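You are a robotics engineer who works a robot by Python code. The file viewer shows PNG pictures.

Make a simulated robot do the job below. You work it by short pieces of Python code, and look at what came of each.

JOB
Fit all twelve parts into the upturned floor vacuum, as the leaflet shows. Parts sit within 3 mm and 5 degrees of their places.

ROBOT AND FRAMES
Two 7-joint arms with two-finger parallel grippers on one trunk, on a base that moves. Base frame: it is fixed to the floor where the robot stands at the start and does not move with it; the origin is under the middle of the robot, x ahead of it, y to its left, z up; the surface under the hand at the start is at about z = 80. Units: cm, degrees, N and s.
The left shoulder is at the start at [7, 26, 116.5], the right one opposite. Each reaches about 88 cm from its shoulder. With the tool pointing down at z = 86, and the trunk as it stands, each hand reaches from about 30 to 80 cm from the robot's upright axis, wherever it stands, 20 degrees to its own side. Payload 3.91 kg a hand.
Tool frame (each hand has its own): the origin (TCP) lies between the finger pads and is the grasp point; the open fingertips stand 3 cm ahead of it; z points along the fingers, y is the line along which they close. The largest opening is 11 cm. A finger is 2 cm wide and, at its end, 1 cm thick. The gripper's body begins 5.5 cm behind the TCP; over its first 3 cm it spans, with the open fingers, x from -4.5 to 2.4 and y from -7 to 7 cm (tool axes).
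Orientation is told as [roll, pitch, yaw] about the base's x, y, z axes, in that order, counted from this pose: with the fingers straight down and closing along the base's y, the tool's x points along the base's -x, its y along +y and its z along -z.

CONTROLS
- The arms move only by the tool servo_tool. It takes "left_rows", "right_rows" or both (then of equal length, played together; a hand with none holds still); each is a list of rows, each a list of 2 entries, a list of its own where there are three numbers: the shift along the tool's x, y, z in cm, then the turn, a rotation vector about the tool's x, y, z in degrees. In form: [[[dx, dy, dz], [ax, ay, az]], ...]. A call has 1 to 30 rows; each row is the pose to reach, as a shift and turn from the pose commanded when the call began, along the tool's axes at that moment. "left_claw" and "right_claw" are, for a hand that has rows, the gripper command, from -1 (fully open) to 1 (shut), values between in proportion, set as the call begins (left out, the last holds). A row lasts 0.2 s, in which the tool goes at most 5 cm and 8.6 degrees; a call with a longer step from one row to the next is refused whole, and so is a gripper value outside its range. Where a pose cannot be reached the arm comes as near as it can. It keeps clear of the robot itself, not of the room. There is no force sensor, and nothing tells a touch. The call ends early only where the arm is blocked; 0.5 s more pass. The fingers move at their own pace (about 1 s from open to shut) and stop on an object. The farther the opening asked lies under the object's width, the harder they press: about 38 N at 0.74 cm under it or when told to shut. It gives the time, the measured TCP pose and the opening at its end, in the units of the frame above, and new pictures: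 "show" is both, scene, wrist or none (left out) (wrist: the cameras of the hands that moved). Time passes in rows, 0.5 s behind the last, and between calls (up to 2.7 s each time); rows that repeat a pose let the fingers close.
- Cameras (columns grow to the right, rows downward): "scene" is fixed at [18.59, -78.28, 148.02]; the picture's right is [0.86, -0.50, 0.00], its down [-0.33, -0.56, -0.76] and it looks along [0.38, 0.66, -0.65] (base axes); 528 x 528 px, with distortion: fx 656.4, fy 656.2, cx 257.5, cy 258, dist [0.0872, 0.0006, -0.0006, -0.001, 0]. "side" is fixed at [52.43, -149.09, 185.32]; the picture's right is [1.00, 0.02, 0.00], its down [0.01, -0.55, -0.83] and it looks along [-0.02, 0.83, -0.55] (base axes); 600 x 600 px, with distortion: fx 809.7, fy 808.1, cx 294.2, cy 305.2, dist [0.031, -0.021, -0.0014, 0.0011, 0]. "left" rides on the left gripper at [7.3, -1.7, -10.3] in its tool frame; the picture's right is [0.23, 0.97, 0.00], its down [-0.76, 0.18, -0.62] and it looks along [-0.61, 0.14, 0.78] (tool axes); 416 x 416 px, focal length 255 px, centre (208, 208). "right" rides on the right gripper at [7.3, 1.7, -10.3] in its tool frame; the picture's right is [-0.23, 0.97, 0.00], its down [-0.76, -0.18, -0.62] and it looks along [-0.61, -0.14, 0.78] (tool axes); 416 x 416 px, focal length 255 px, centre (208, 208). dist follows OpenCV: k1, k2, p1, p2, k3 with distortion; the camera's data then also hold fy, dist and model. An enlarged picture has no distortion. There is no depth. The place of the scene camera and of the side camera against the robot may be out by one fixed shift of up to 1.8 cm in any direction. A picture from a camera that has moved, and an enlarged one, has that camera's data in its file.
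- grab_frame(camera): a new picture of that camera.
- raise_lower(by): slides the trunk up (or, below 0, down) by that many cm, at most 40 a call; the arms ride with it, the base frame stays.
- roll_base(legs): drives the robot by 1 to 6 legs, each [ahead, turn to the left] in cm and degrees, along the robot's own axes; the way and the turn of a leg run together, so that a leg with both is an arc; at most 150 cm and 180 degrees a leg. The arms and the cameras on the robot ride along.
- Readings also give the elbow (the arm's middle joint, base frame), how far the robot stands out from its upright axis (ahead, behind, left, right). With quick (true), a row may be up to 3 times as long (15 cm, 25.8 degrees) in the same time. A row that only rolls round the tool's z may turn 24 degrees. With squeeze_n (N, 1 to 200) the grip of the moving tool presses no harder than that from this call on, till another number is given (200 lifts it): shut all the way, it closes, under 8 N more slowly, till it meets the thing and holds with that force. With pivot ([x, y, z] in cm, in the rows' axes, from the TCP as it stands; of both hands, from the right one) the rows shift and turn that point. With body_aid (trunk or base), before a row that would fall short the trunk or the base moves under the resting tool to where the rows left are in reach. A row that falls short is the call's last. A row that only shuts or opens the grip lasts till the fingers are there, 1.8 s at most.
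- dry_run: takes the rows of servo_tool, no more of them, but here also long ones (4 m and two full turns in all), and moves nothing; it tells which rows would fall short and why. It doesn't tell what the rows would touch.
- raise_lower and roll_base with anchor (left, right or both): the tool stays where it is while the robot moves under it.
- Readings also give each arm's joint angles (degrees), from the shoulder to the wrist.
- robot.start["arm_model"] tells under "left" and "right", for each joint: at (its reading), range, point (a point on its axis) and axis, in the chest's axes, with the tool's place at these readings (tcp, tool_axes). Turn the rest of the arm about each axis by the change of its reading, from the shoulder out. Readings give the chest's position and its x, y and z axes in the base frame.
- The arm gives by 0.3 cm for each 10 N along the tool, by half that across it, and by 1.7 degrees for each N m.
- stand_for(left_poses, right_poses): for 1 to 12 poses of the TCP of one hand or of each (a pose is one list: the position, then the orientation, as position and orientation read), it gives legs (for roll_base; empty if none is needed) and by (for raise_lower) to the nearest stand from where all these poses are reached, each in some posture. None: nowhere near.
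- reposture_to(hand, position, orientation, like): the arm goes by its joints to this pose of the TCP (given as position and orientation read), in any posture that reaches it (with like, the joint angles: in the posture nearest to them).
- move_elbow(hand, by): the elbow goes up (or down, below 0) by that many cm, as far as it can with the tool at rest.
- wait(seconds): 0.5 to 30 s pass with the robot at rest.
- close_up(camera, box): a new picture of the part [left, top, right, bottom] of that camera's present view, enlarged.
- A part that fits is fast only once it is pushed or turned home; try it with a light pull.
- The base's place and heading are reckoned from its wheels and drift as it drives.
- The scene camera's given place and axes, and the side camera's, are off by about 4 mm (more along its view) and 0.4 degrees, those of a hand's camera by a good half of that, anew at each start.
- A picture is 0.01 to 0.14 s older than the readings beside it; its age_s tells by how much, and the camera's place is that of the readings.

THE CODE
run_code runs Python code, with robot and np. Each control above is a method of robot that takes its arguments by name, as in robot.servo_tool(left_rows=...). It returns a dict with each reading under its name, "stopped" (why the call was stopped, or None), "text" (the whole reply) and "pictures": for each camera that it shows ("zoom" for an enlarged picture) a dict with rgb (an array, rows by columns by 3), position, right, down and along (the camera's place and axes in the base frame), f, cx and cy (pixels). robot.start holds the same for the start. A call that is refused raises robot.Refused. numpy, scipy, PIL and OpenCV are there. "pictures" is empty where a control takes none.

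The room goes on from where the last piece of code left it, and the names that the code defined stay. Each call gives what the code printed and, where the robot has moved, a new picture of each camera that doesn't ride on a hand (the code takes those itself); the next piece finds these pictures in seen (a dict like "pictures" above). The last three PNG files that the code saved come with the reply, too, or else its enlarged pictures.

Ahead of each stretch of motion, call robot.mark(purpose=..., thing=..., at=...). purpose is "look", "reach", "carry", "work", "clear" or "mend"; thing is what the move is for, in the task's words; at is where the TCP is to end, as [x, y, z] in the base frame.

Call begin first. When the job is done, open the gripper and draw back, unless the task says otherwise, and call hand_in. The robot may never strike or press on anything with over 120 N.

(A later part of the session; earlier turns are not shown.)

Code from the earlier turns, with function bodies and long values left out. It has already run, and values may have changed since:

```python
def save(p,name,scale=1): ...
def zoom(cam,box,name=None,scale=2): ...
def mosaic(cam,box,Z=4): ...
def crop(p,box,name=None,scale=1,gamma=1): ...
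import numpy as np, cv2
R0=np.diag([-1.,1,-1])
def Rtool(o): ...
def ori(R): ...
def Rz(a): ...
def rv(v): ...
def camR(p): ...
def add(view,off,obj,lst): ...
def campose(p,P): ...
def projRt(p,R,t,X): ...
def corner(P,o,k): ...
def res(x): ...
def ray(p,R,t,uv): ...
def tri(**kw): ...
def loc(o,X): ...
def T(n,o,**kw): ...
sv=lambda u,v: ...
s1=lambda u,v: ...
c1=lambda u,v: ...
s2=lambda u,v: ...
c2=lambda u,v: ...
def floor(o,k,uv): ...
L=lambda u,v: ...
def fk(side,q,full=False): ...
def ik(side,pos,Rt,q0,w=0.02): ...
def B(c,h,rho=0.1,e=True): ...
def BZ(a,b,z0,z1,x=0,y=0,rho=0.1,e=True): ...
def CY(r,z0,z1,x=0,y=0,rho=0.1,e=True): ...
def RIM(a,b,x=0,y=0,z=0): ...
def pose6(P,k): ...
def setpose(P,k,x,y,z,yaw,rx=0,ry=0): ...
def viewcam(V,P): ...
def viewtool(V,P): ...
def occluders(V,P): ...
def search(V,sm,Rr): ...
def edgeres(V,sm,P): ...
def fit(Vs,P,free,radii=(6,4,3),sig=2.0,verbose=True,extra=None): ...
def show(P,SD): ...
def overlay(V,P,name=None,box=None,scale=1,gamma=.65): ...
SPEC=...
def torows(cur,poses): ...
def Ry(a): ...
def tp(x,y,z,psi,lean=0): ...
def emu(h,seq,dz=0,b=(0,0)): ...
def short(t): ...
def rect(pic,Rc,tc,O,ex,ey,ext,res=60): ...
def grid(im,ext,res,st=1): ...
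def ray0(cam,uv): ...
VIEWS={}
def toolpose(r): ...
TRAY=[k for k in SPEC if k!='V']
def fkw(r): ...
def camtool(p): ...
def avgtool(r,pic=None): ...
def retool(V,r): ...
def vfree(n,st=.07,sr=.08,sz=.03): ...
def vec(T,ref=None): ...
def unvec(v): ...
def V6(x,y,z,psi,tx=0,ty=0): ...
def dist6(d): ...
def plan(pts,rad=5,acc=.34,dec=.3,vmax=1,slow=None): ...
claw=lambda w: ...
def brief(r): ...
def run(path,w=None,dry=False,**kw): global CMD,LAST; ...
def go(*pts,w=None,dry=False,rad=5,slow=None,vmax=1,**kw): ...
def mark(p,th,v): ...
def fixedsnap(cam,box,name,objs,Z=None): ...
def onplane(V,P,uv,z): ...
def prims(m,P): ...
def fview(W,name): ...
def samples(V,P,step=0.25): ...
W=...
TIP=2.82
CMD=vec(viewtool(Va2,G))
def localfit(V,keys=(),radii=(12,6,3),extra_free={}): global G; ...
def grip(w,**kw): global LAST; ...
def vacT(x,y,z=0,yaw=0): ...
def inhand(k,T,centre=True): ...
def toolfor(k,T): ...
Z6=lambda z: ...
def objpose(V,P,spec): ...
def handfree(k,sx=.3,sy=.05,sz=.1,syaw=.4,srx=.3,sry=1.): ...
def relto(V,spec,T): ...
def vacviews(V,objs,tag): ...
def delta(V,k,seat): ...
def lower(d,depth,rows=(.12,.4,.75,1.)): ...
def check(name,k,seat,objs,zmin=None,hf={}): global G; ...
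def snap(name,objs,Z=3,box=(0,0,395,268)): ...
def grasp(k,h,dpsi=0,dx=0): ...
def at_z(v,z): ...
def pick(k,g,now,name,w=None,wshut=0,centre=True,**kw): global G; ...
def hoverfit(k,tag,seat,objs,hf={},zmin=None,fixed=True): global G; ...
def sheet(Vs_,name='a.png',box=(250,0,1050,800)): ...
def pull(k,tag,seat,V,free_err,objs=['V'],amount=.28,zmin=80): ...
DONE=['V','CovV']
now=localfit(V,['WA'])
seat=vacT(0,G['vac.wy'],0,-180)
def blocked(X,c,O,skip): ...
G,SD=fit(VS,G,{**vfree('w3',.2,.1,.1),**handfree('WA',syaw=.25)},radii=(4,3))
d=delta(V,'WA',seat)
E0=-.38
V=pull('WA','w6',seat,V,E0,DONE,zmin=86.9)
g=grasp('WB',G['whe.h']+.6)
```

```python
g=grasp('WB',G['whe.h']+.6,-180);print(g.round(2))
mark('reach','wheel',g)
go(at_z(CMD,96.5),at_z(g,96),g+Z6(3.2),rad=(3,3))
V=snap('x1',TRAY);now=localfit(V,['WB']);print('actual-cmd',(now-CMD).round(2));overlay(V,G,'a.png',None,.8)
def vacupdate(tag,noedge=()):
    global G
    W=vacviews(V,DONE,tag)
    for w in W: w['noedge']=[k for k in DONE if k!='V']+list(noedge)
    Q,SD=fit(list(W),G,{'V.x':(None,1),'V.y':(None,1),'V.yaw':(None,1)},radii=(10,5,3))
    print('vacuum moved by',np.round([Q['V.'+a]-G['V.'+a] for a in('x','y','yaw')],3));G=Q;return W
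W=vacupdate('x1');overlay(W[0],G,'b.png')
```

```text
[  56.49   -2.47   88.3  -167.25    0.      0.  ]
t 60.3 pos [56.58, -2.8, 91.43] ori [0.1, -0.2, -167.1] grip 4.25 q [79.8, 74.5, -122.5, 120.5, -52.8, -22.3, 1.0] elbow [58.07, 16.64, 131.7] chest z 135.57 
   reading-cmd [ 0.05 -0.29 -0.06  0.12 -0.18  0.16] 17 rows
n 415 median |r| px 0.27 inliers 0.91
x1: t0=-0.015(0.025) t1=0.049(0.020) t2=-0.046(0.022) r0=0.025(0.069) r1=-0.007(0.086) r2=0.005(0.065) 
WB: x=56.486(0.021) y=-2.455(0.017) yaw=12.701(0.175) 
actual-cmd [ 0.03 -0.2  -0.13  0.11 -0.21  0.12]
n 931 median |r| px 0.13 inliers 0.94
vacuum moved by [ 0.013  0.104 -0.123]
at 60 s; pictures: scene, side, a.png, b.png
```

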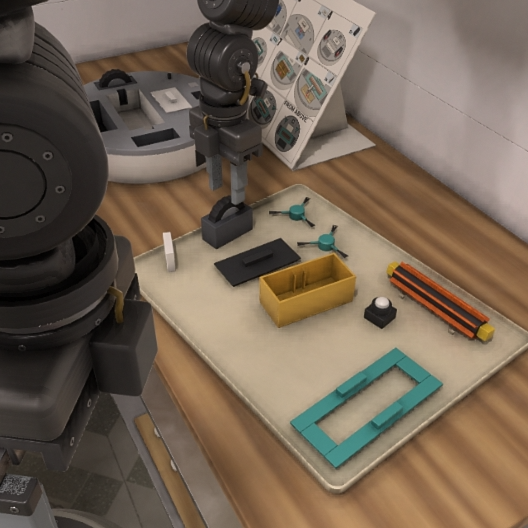

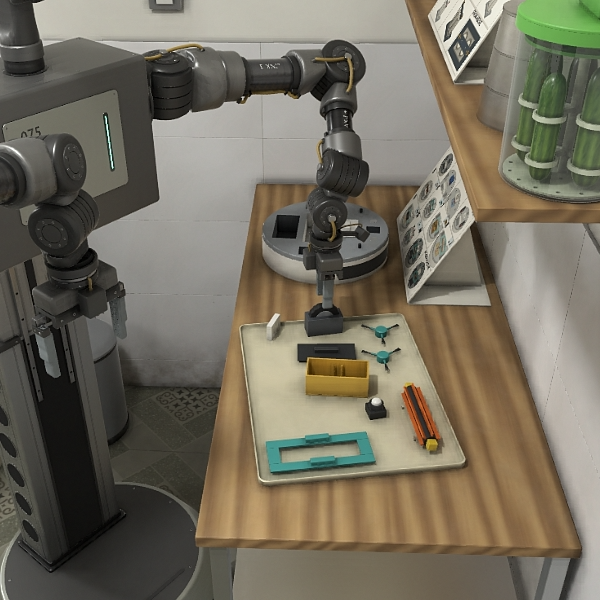

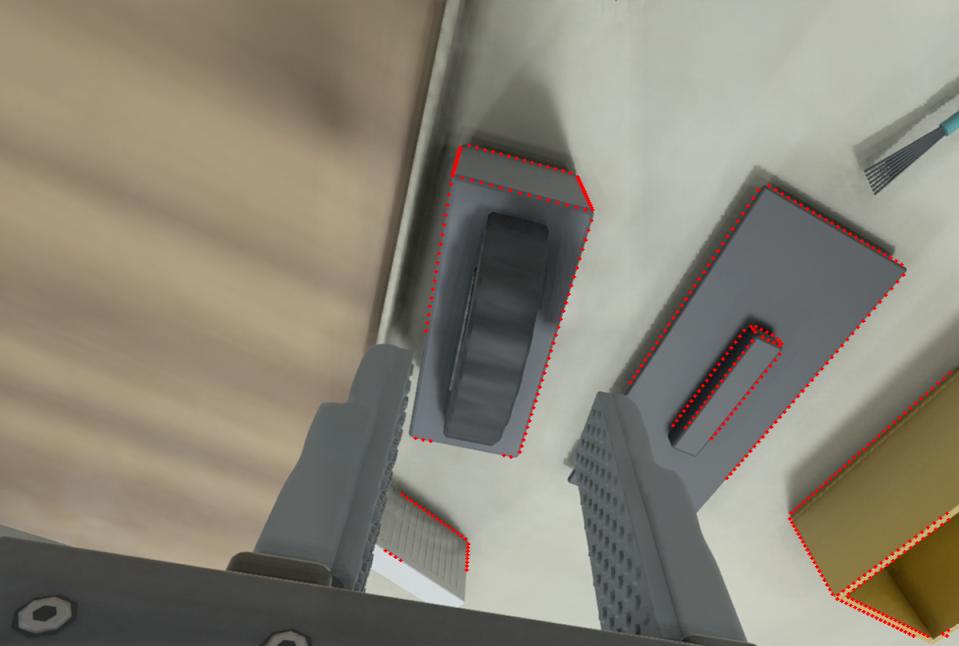

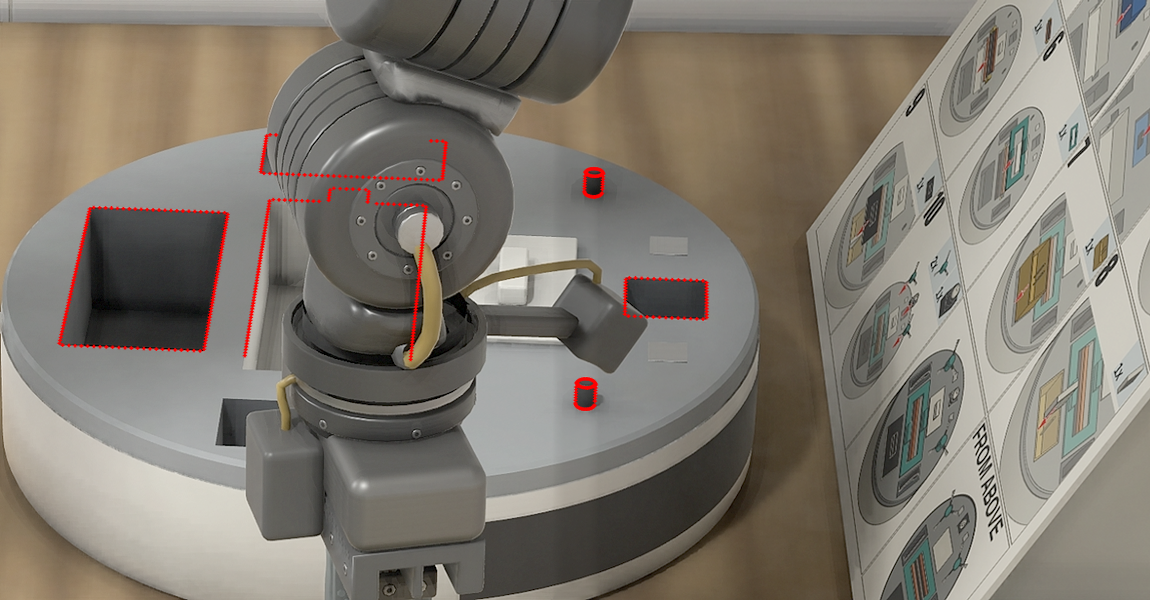

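```python
g=grasp('WB',G['whe.h']+.6,-180)
V,H=pick('WB',g,now,'x2')
TRAY.remove('WB')
seat=vacT(0,-G['vac.wy'],0,0);pc=toolfor('WB',seat)-np.array([0.05,-.1,-.25,0,0,0]);print(pc.round(2))
mark('carry','wheel',pc+Z6(-4.5))
go(at_z(CMD,97.8),at_z(pc,97.8),pc+Z6(.5),rad=(4.5,2.0))
VS=hoverfit('WB','x3',seat,DONE,hf=dict(syaw=.25));sheet(VS)
```

```text
t 61.4 pos [56.48, -2.47, 88.31] ori [0.1, -0.2, -167.1] grip 4.25 q [74.7, 72.3, -123.1, 116.1, -46.7, -23.2, -2.3] elbow [58.24, 15.82, 130.48] chest z 135.57 
   reading-cmd [ 0.04 -0.2  -0.1   0.27 -0.39  0.27] 3 rows
t 62.2 pos [56.52, -2.5, 88.29] ori [0.0, 0.2, -167.2] grip 1.65 q [74.6, 72.0, -123.0, 116.1, -47.0, -23.6, -1.9] elbow [58.46, 15.53, 129.94] chest z 135.57 
n 287 median |r| px 0.51 inliers 0.87
x2: t0=-0.009(0.022) t1=0.069(0.025) t2=-0.052(0.030) r0=0.038(0.082) r1=0.021(0.088) r2=0.064(0.073) 
WB: x=56.505(0.021) y=-2.431(0.031) yaw=13.121(0.452) 
actual-cmd [ 0.08 -0.12 -0.18  0.24 -0.13 -0.08] actual-wanted [ 0.05  0.07 -0.06  0.13  0.08 -0.2 ]
in hand [-0.07 -0.05 -7.73] [-0.03  0.21  0.29]
[ 5.4680e+01  2.1020e+01  9.5310e+01 -1.8404e+02 -1.0000e-02 -2.1000e-01]
t 65.1 pos [54.68, 20.88, 95.49] ori [0.1, -0.1, 175.9] grip 1.64 q [85.7, 114.6, -117.8, 112.8, -59.6, -9.9, -60.0] elbow [38.39, 32.66, 134.26] chest z 134.71 
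   reading-cmd [-0.03 -0.1  -0.3  -0.04 -0.12  0.28] 12 rows
vacuum moved by [-0.   -0.   -0.01]
part - seat, vacuum axes: d [-0.084  0.059  0.508] rot [ 0.01 -0.08  0.03]
n 1831 median |r| px 0.22 inliers 0.87
x3: t0=0.018(0.013) t1=0.098(0.014) t2=0.023(0.023) r0=-0.014(0.086) r1=-0.015(0.090) r2=0.019(0.043) 
WBH: x=-0.063(0.013) y=-0.020(0.017) z=-7.687(0.025) yaw=0.068(0.185) rx=0.241(0.212) ry=0.143(0.206) 
part - seat, vacuum axes: d [-0.095  0.058  0.53 ] rot [0.04 0.1  0.08]
actual-cmd [-0.02  0.01 -0.26  0.01 -0.19  0.18]
at 65 s; pictures: scene, side, a.png
```

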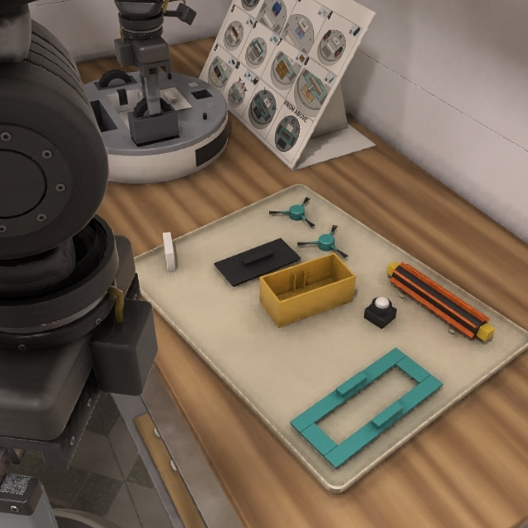

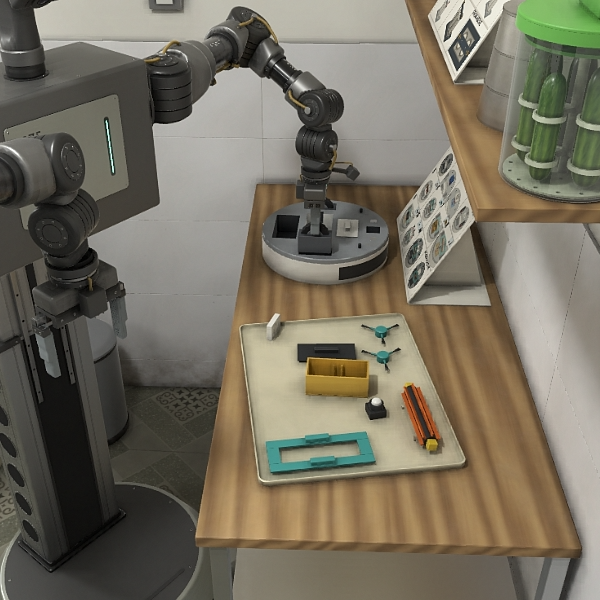

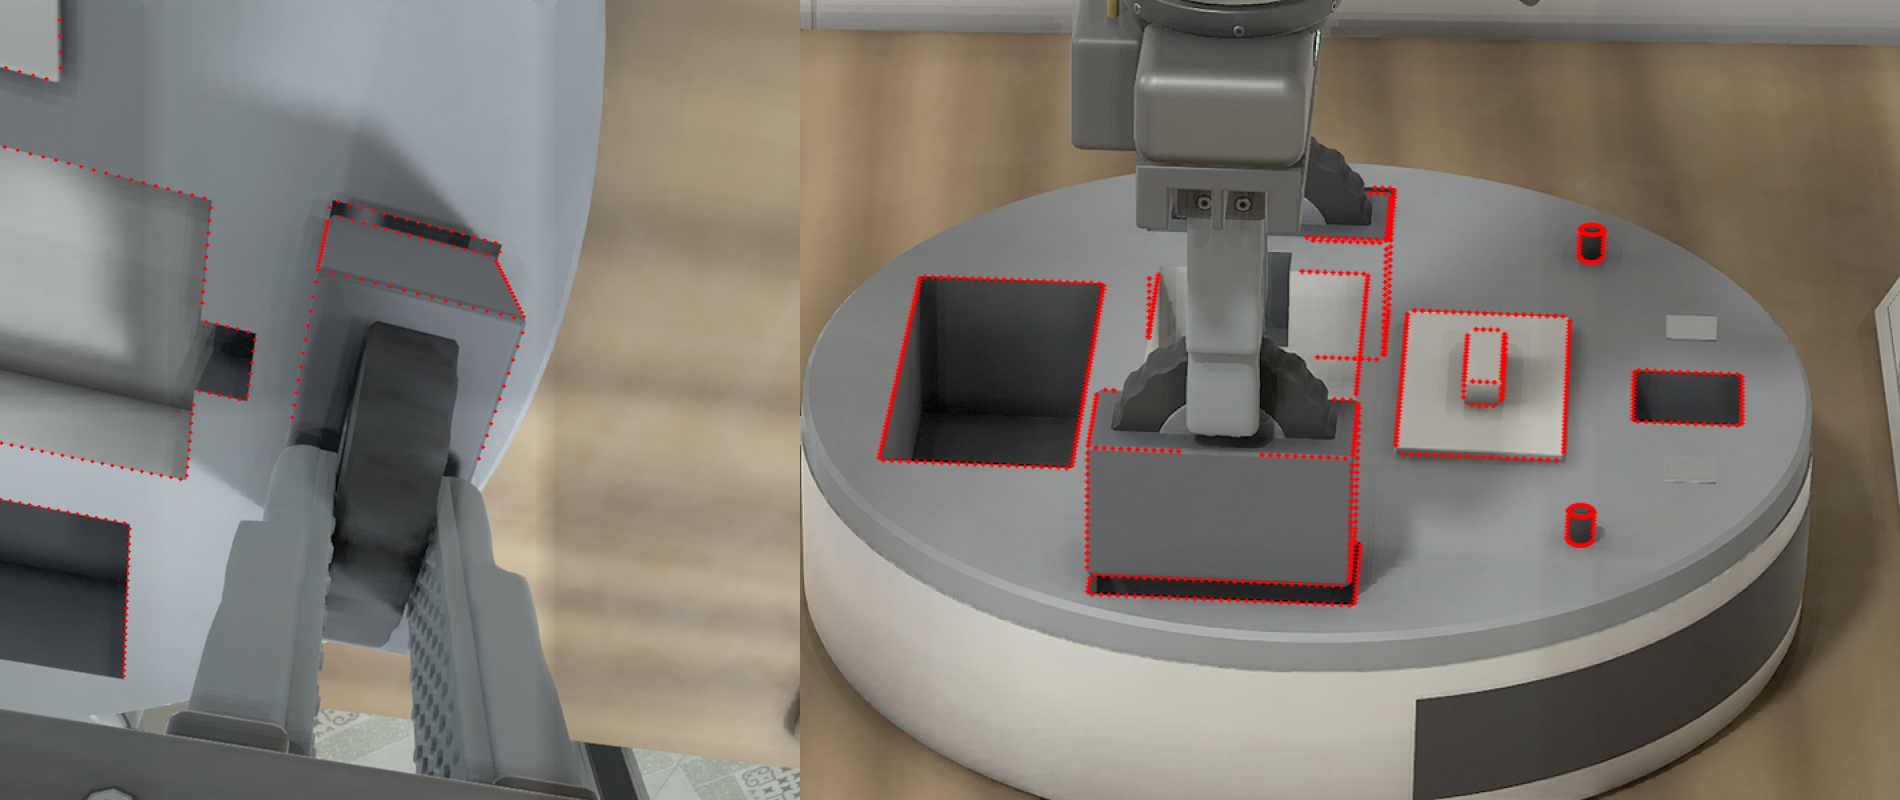

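```python
NOEDGE={'WAV','WBV','RolV','FilV'}
_s2=samples
def samples(V,P,step=0.25):
    return _s2({**V,'noedge':list(V.get('noedge',[]))+list(NOEDGE)},P,step)
G,SD=fit(VS,G,{**vfree('x3',.2,.1,.1),**handfree('WB',syaw=.25)},radii=(4,3));relto(VS[0],H,seat)
d=delta(VS[0],'WB',seat);E0=vec(viewtool(VS[0],G),CMD[3])[2]-CMD[2]
lower(d,.9)
V=check('x4','WB',seat,DONE);d=delta(V,'WB',seat);print(d.round(2))
assert d[2]>.7
mark('work','wheel',CMD+Z6(d[2]-4.52))
go(CMD+d*[.6,.6,0,0,0,0]+Z6(d[2]-4.52-.75),slow=(1.2,.5),vmax=.35)
V=check('x5','WB',seat,DONE,zmin=86.9)
assert delta(V,'WB',seat)[2]>4.35
V=pull('WB','x6',seat,V,E0,DONE,zmin=86.9);overlay(V,G,'a.png',(400,150,1000,700),1.2)
```

```text
n 1701 median |r| px 0.19 inliers 0.91
part - seat, vacuum axes: d [-0.096  0.058  0.531] rot [0.06 0.12 0.12]
t 66.5 pos [55.0, 20.81, 94.16] ori [0.1, 0.0, 175.9] grip 1.64 q [86.0, 113.1, -121.1, 111.4, -56.4, -10.4, -60.3] elbow [39.06, 32.21, 134.04] chest z 134.71 
   reading-cmd [ 0.18 -0.13 -0.2   0.09 -0.06  0.3 ] 5 rows
n 267 median |r| px 0.21 inliers 0.96
x4: t0=-0.087(0.013) t1=0.018(0.013) t2=0.026(0.025) r0=0.003(0.090) r1=-0.003(0.096) r2=0.071(0.049) 
WBH: x=-0.065(0.025) y=-0.019(0.019) z=-7.682(0.041) yaw=0.041(0.238) rx=0.206(0.218) ry=0.170(0.358) 
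part - seat, vacuum axes: d [ 0.041 -0.036 -0.76 ] rot [0.06 0.04 0.14]
actual-cmd [ 0.02 -0.04 -0.12  0.22 -0.07  0.21]
[-0.04  0.05  0.76 -0.14 -0.06 -0.04]
t 68.0 pos [54.82, 20.88, 90.64] ori [-0.1, 0.2, 176.0] grip 1.64 q [87.5, 109.1, -131.0, 107.1, -47.7, -10.9, -61.4] elbow [41.01, 31.58, 133.05] chest z 134.48 
   reading-cmd [ 0.04 -0.11  0.75  0.18  0.18  0.11] 6 rows
n 198 median |r| px 0.18 inliers 1.0
x5: t0=-0.007(0.008) t1=0.029(0.008) t2=-0.037(0.018) r0=-0.011(0.087) r1=-0.024(0.089) r2=-0.008(0.053) 
WBH: x=0.001(0.042) y=0.038(0.022) z=-7.651(0.045) yaw=0.141(0.252) rx=-0.059(0.267) ry=0.198(0.445) 
part - seat, vacuum axes: d [ 0.085  0.075 -4.434] rot [ 0.07 -0.1   0.22]
actual-cmd [ 0.01 -0.05  0.68  0.2   0.19  0.02]
pressed with about 31 N
t 68.8 pos [54.94, 20.88, 90.59] ori [0.4, -0.2, 175.9] grip 1.64 q [86.9, 109.6, -129.7, 107.9, -48.5, -10.8, -61.1] elbow [40.62, 31.64, 132.92] chest z 134.39 
   reading-cmd [ 0.19 -0.12 -0.5   0.12 -0.26  0.52] 2 rows
n 195 median |r| px 0.16 inliers 0.98
x6: t0=-0.115(0.009) t1=0.066(0.008) t2=-0.070(0.018) r0=-0.005(0.087) r1=-0.033(0.090) r2=0.011(0.054) 
WBH: x=-0.002(0.041) y=0.033(0.022) z=-7.647(0.043) yaw=0.087(0.245) rx=-0.046(0.265) ry=0.177(0.443) 
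part - seat, vacuum axes: d [ 0.063  0.056 -4.404] rot [-0.37  0.23  0.17]
actual-cmd [ 0.04 -0.01 -0.52  0.2  -0.23  0.4 ]
rise 0.026
at 69 s; pictures: scene, side, a.png
```

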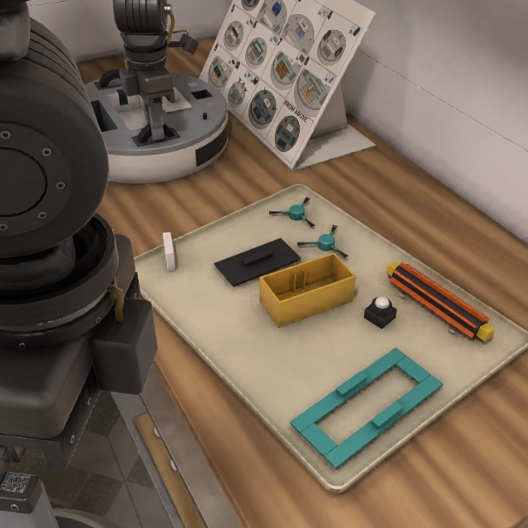

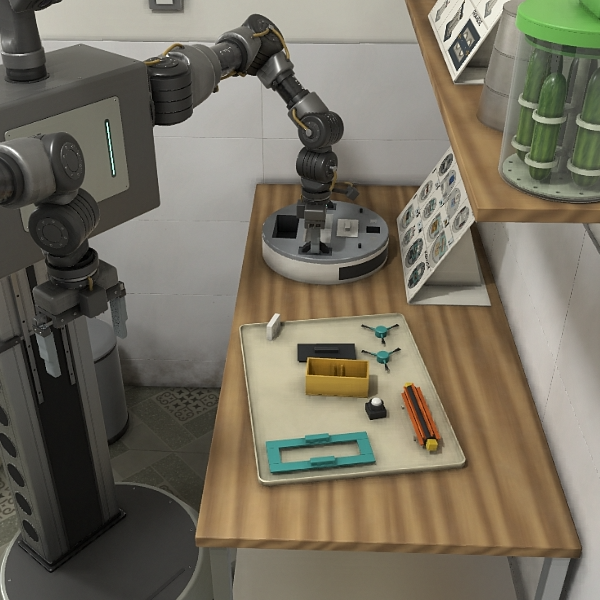

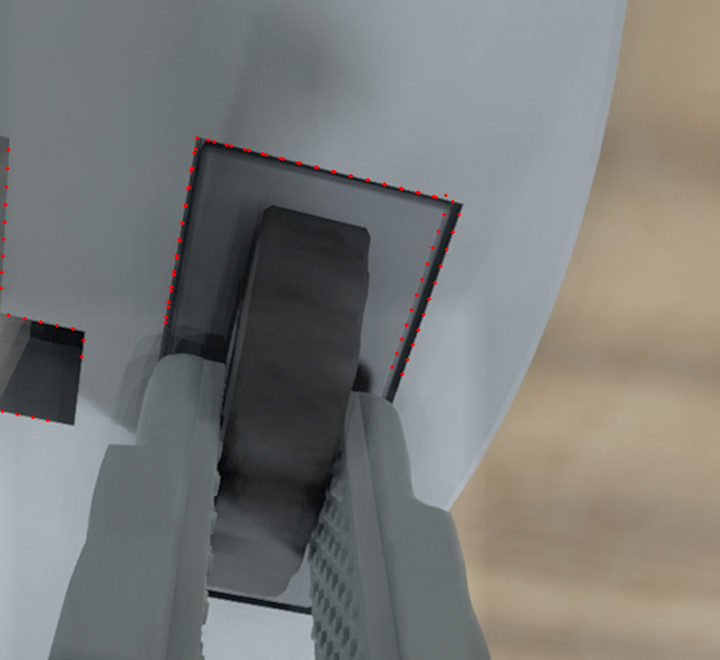

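```python
setpose(G,'WBV',0,-G['vac.wy'],-4.47,0);SPEC['WBV']=('whe','WBV','vac');DONE.append('WBV')
def rolgrasp(up=0):
    R,t=pose6(G,'Rol');t=t+[0,0,G['zt']];return vec((R@R0,t+R[:,2]*(TIP-.9+up)))
g=rolgrasp();gh=rolgrasp(3.6);print(g.round(2),gh.round(2))
o,d=ray(VIEWS['a1']['pic'],*viewcam(VIEWS['a1'],G),(1100,565));X=o+d*(81.6-o[2])/d[2];print('tray rim from roller axis',(Rz(G['Rol.yaw']).T@(X-[G['Rol.x'],G['Rol.y'],0])).round(1))
pts=[at_z(CMD,96),rolgrasp(9)-[3,0,0,0,0,0],gh]
go(*pts,rad=(3,5),dry=True)
go(*pts,g,rad=(3,5,0),dry=True)
```

```text
[ 74.45 -32.38  84.26 -81.74  -1.3    8.97] [ 75.02 -32.3   87.82 -81.74  -1.3    8.97]
tray rim from roller axis [-4.3  5.1 81.6]
19 rows every row is in reach
22 rows every row is in reach
at 69 s; pictures: scene, side
```

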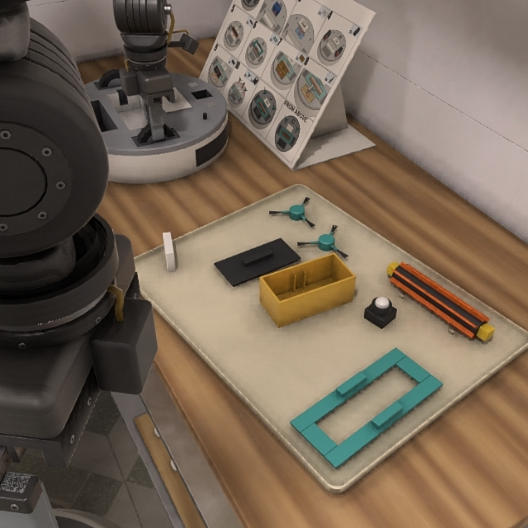

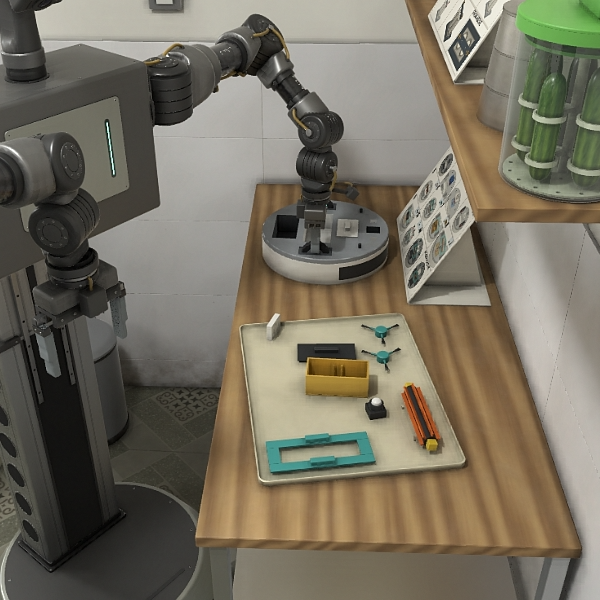

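```python
mark('clear','wheel',CMD+Z6(5))
grip(5.3)
mark('reach','roller brush',g)
go(at_z(CMD,96),rolgrasp(7.5)-[2.5,0,0,0,0,0],gh,rad=(3,4))
V=snap('r1',TRAY,box=(0,0,416,280));now=localfit(V,['Rol'],extra_free={'Rol.rx':(None,3)});print('actual-cmd',(now-CMD).round(2));overlay(V,G,'a.png',(0,0,1248,900),1)
```

```text
t 69.9 pos [54.87, 20.85, 90.93] ori [0.5, 0.3, 175.6] grip 5.33 q [86.7, 110.1, -129.2, 108.2, -48.4, -10.7, -62.0] elbow [40.59, 32.04, 133.09] chest z 134.59 
t 74.1 pos [75.03, -32.52, 87.91] ori [-9.3, -0.1, -81.8] grip 5.33 q [74.7, 12.2, -131.1, 21.3, -58.4, 41.2, 70.4] elbow [57.6, -21.35, 122.81] chest z 134.62 
   reading-cmd [ 0.   -0.25  0.08 -0.08 -0.12  0.2 ] 19 rows
n 504 median |r| px 0.2 inliers 0.92
r1: t0=-0.134(0.016) t1=-0.019(0.012) t2=-0.057(0.019) r0=0.004(0.070) r1=-0.037(0.077) r2=0.002(0.055) 
Rol: x=74.133(0.012) y=-32.432(0.014) yaw=-81.754(0.067) rx=-9.068(0.180) 
actual-cmd [-0.17 -0.24  0.03 -0.05 -0.11  0.11]
at 74 s; pictures: scene, side, a.png
```

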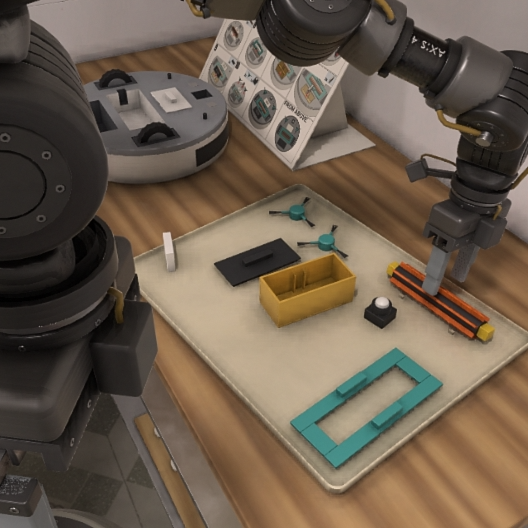

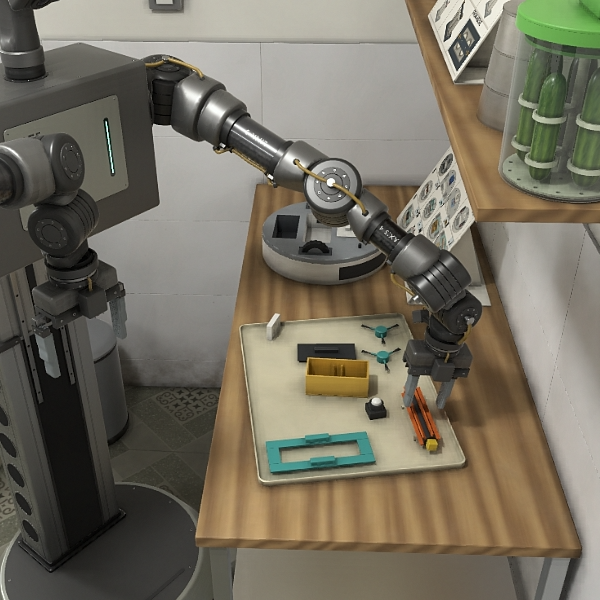

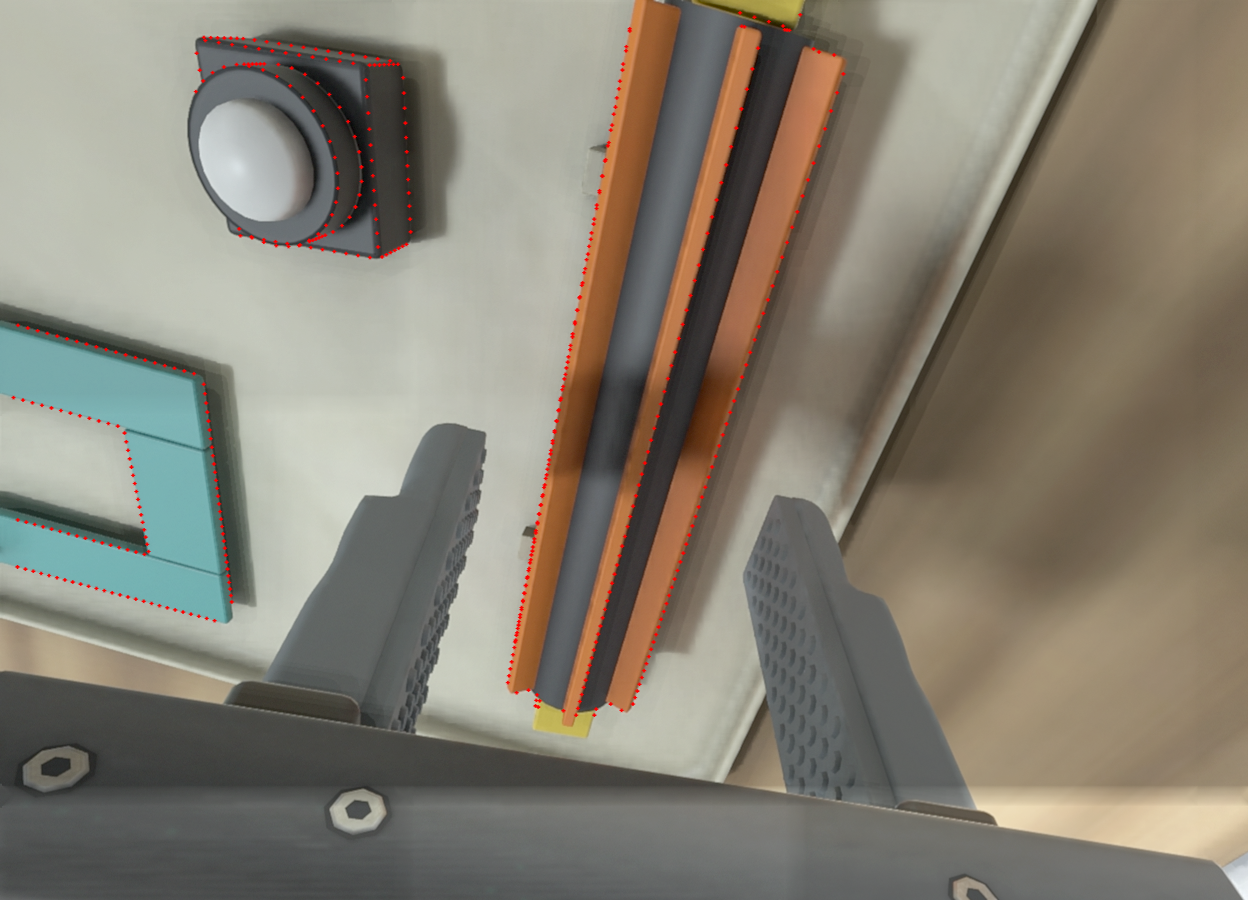

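```python
g=rolgrasp()
go(CMD+(g-now),vmax=.5)
grip(0)
V=snap('r2',TRAY,box=(0,0,416,280));a=localfit(V,['Rol'],radii=(12,6,3),extra_free={'Rol.rx':(None,5),'Rol.z':(None,.05)});print('actual-cmd',(a-CMD).round(2),'actual-wanted',(a-g).round(2))
H=inhand('Rol',viewtool(V,G),centre=False);overlay(V,G,'a.png',(0,0,1248,900),1)
```

```text
t 75.2 pos [74.42, -32.34, 84.26] ori [-9.2, -0.1, -81.8] grip 5.33 q [70.3, 9.9, -140.2, 17.4, -47.9, 47.8, 78.8] elbow [55.96, -21.61, 119.62] chest z 134.61 
   reading-cmd [-0.15 -0.22  0.01 -0.12 -0.21  0.22] 4 rows
t 76.2 pos [74.44, -32.37, 84.25] ori [-9.3, -0.1, -81.8] grip 3.68 q [70.2, 9.8, -140.7, 17.2, -47.4, 48.2, 79.3] elbow [55.86, -21.72, 119.43] chest z 134.61 
n 346 median |r| px 0.32 inliers 0.91
r2: t0=-0.056(0.016) t1=-0.000(0.015) t2=-0.077(0.023) r0=-0.005(0.075) r1=-0.063(0.087) r2=0.035(0.071) 
Rol: x=74.142(0.016) y=-32.425(0.015) yaw=-81.759(0.088) rx=-9.456(0.184) z=1.867(0.028) 
actual-cmd [-0.21 -0.25 -0.09 -0.09 -0.21  0.21] actual-wanted [-0.04 -0.01 -0.13 -0.04 -0.09  0.1 ]
in hand [ 0.01 -0.03 -1.77] [-2.8000e-01  8.0000e-02 -1.7995e+02]
at 76 s; pictures: scene, side, a.png
```

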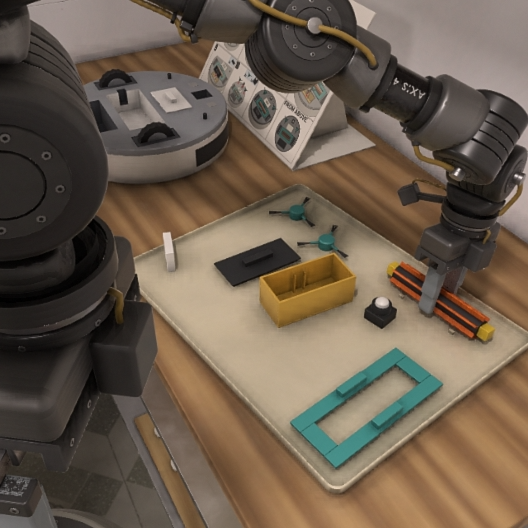

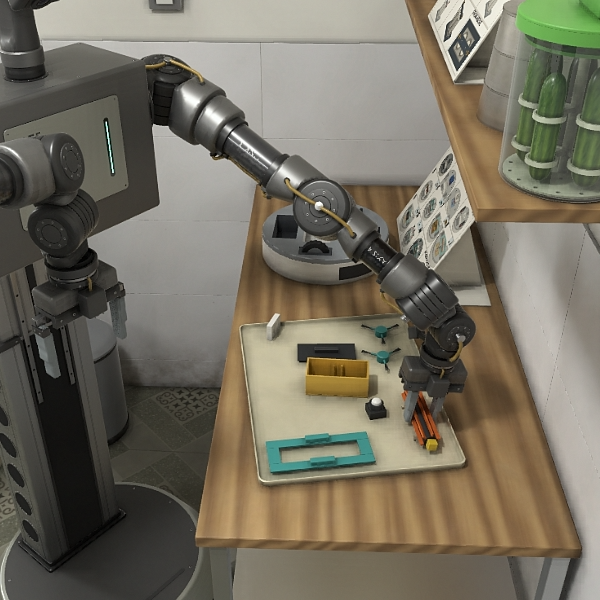

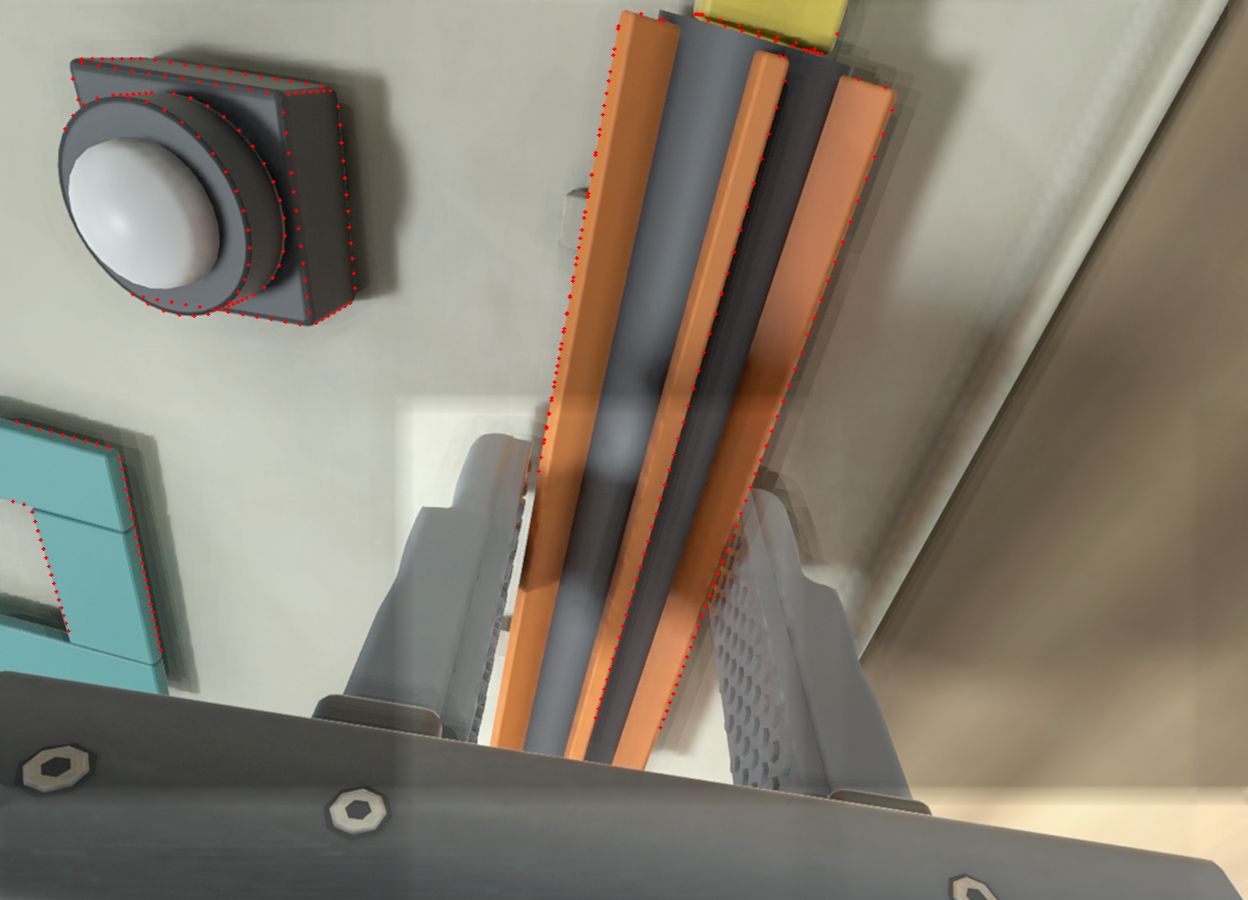

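```python
TRAY.remove('Rol')
seat=vacT(0,0,.75,-90);pc=toolfor('Rol',seat)-np.array([0.03,-.06,-.28,0,0,0]);print(pc.round(2))
mark('carry','roller brush',pc+Z6(-2.75))
up=CMD+[-.6,0,5.5,0,0,0];mid=V6(66,-14,95.5,-86,0,0)
go(up,mid,at_z(pc,95.6),pc+Z6(.6),rad=(3,8,2.2))
VS=hoverfit('Rol','r3',seat,DONE,hf=dict(srx=3,syaw=.3,sy=.06));sheet(VS,box=(200,0,1100,800))
```

```text
[ 55.47  32.96  90.14 -94.09  -0.1   -0.27]
t 81.2 pos [55.58, 32.91, 90.39] ori [0.3, -0.1, -94.2] grip 3.68 q [69.3, 108.7, -128.4, 88.9, -31.6, 7.4, 16.9] elbow [41.84, 31.08, 136.01] chest z 134.59 
   reading-cmd [ 0.12 -0.04 -0.33 -0.06 -0.02 -0.04] 22 rows
vacuum moved by [ 0.02 -0.01  0.06]
part - seat, vacuum axes: d [0.006 0.114 0.504] rot [0.05 0.05 0.08]
n 2128 median |r| px 0.31 inliers 0.95
r3: t0=-0.047(0.005) t1=0.071(0.007) t2=0.004(0.006) r0=-0.020(0.073) r1=0.019(0.040) r2=0.064(0.036) 
RolH: x=0.014(0.005) y=-0.036(0.004) z=-1.819(0.012) yaw=-179.877(0.042) rx=-0.328(0.139) ry=0.148(0.116) 
part - seat, vacuum axes: d [0.012 0.11  0.52 ] rot [ 0.04 -0.    0.15]
actual-cmd [ 0.04  0.05 -0.31  0.07 -0.04 -0.05]
at 81 s; pictures: scene, side, a.png
```

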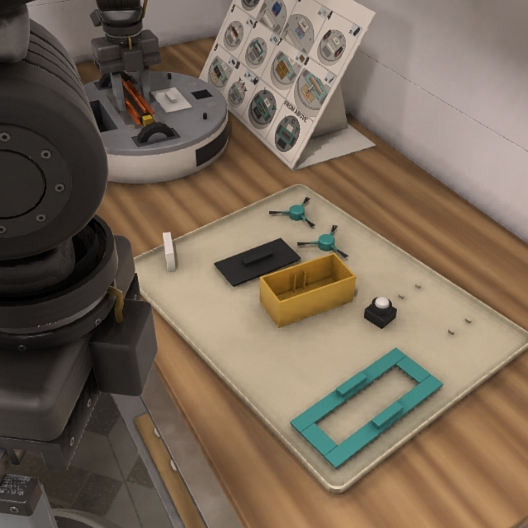

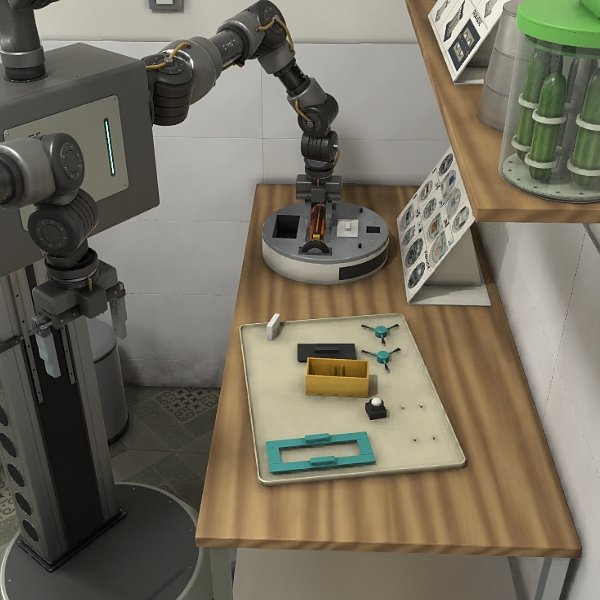

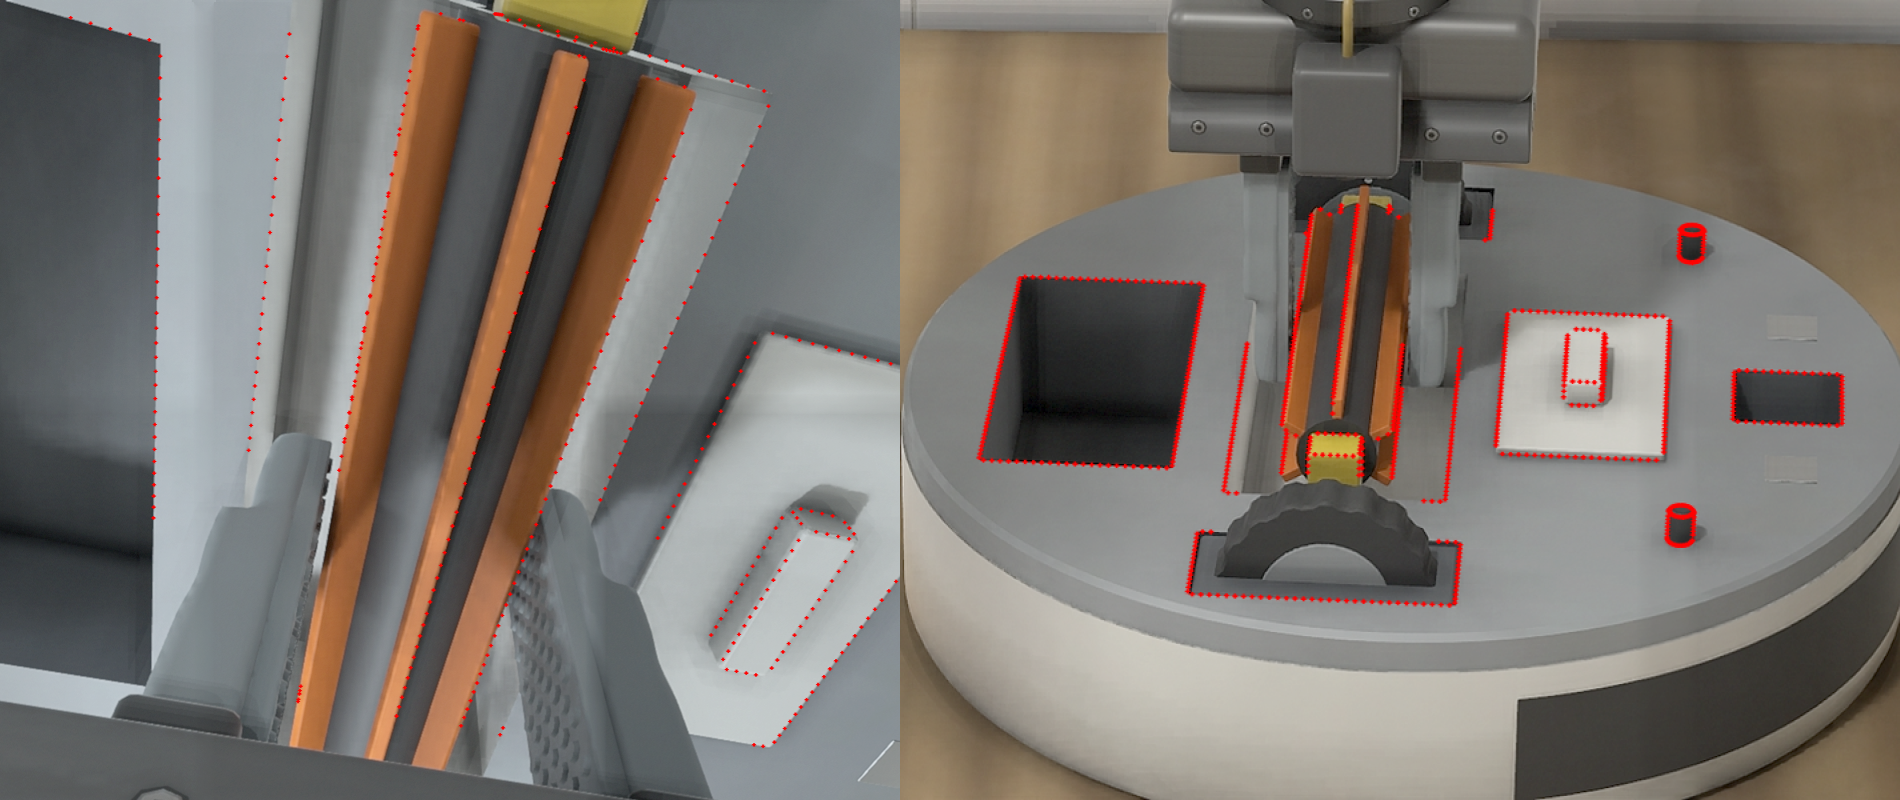

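```python
d=delta(VS[0],'Rol',seat);print(d.round(2));E0=vec(viewtool(VS[0],G),CMD[3])[2]-CMD[2]
d[1]+=.03;d[4:]=0
lower(d,.8)
V=check('r4','Rol',seat,DONE,zmin=80);overlay(V,G,'a.png',(200,0,1100,800),1)
```

```text
[-0.02 -0.11 -0.52 -0.15 -0.04  0.  ]
t 82.5 pos [55.55, 32.72, 89.09] ori [0.3, -0.3, -94.2] grip 3.68 q [70.4, 106.8, -132.3, 87.8, -28.7, 7.6, 18.1] elbow [42.34, 30.84, 135.27] chest z 134.58 
   reading-cmd [ 0.11 -0.16 -0.32  0.09 -0.2   0.02] 5 rows
n 423 median |r| px 0.3 inliers 0.92
r4: t0=0.010(0.006) t1=0.058(0.006) t2=0.093(0.008) r0=-0.013(0.078) r1=-0.048(0.064) r2=0.018(0.043) 
RolH: x=0.014(0.005) y=-0.030(0.004) z=-1.798(0.024) yaw=-179.919(0.051) rx=-0.339(0.140) ry=0.213(0.220) 
part - seat, vacuum axes: d [ 0.044 -0.066 -0.696] rot [-0.02  0.05  0.04]
actual-cmd [ 0.09 -0.05 -0.23  0.16 -0.16  0.  ]
at 83 s; pictures: scene, side, a.png
```

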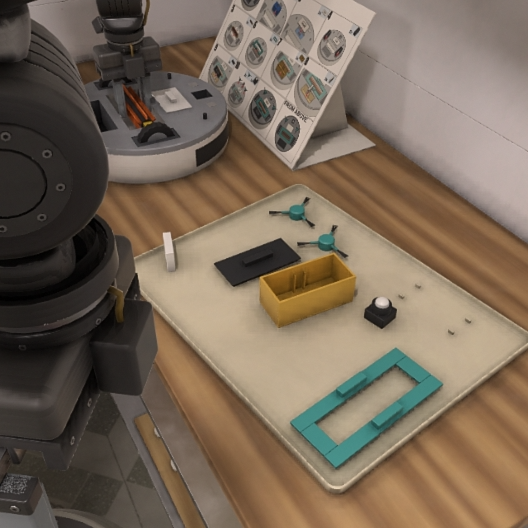

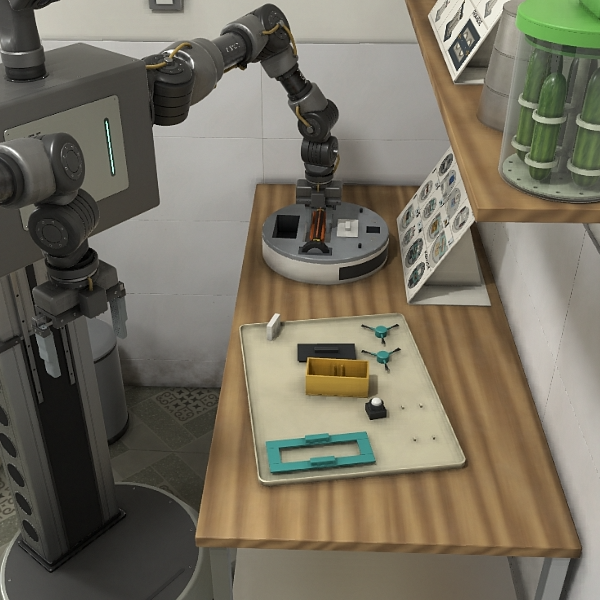

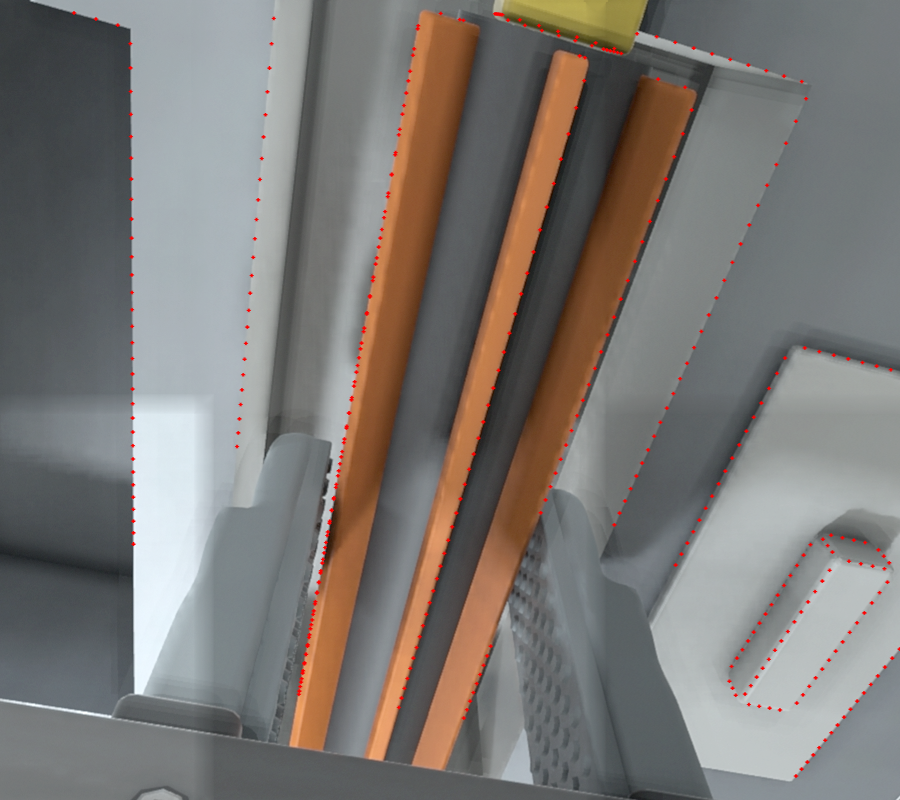

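```python
d=delta(V,'Rol',seat);print(d.round(2));E0=-.26
mark('work','roller brush',CMD+Z6(d[2]-2.75))
go(CMD+d*[1.5,1,0,0,0,0]+Z6(d[2]-2.75-.75),slow=(1.2,.5),vmax=.3)
V=check('r5','Rol',seat,DONE,zmin=85.8);overlay(V,G,'a.png',(200,0,1100,800),1)
zoom('side',[290,205,350,265],'b.png',1.5)
```

```text
[-0.04  0.07  0.7  -0.04  0.02 -0.05]
t 83.9 pos [55.58, 32.66, 87.15] ori [0.5, -0.1, -94.1] grip 3.68 q [71.9, 101.1, -143.3, 83.9, -18.7, 9.3, 22.5] elbow [45.11, 29.72, 134.86] chest z 135.48 
   reading-cmd [ 0.14 -0.27  0.55  0.15 -0.06 -0.19] 5 rows
n 318 median |r| px 0.21 inliers 0.89
r5: t0=-0.080(0.004) t1=0.103(0.005) t2=0.003(0.009) r0=-0.050(0.081) r1=-0.047(0.074) r2=0.037(0.043) 
RolH: x=0.004(0.009) y=-0.030(0.009) z=-1.817(0.030) yaw=-179.948(0.084) rx=-0.442(0.195) ry=0.132(0.326) 
part - seat, vacuum axes: d [-0.049 -0.067 -2.754] rot [ 0.   -0.11  0.04]
actual-cmd [ 0.05 -0.1   0.54  0.18 -0.07 -0.26]
at 84 s; pictures: scene, side, a.png, b.png
```

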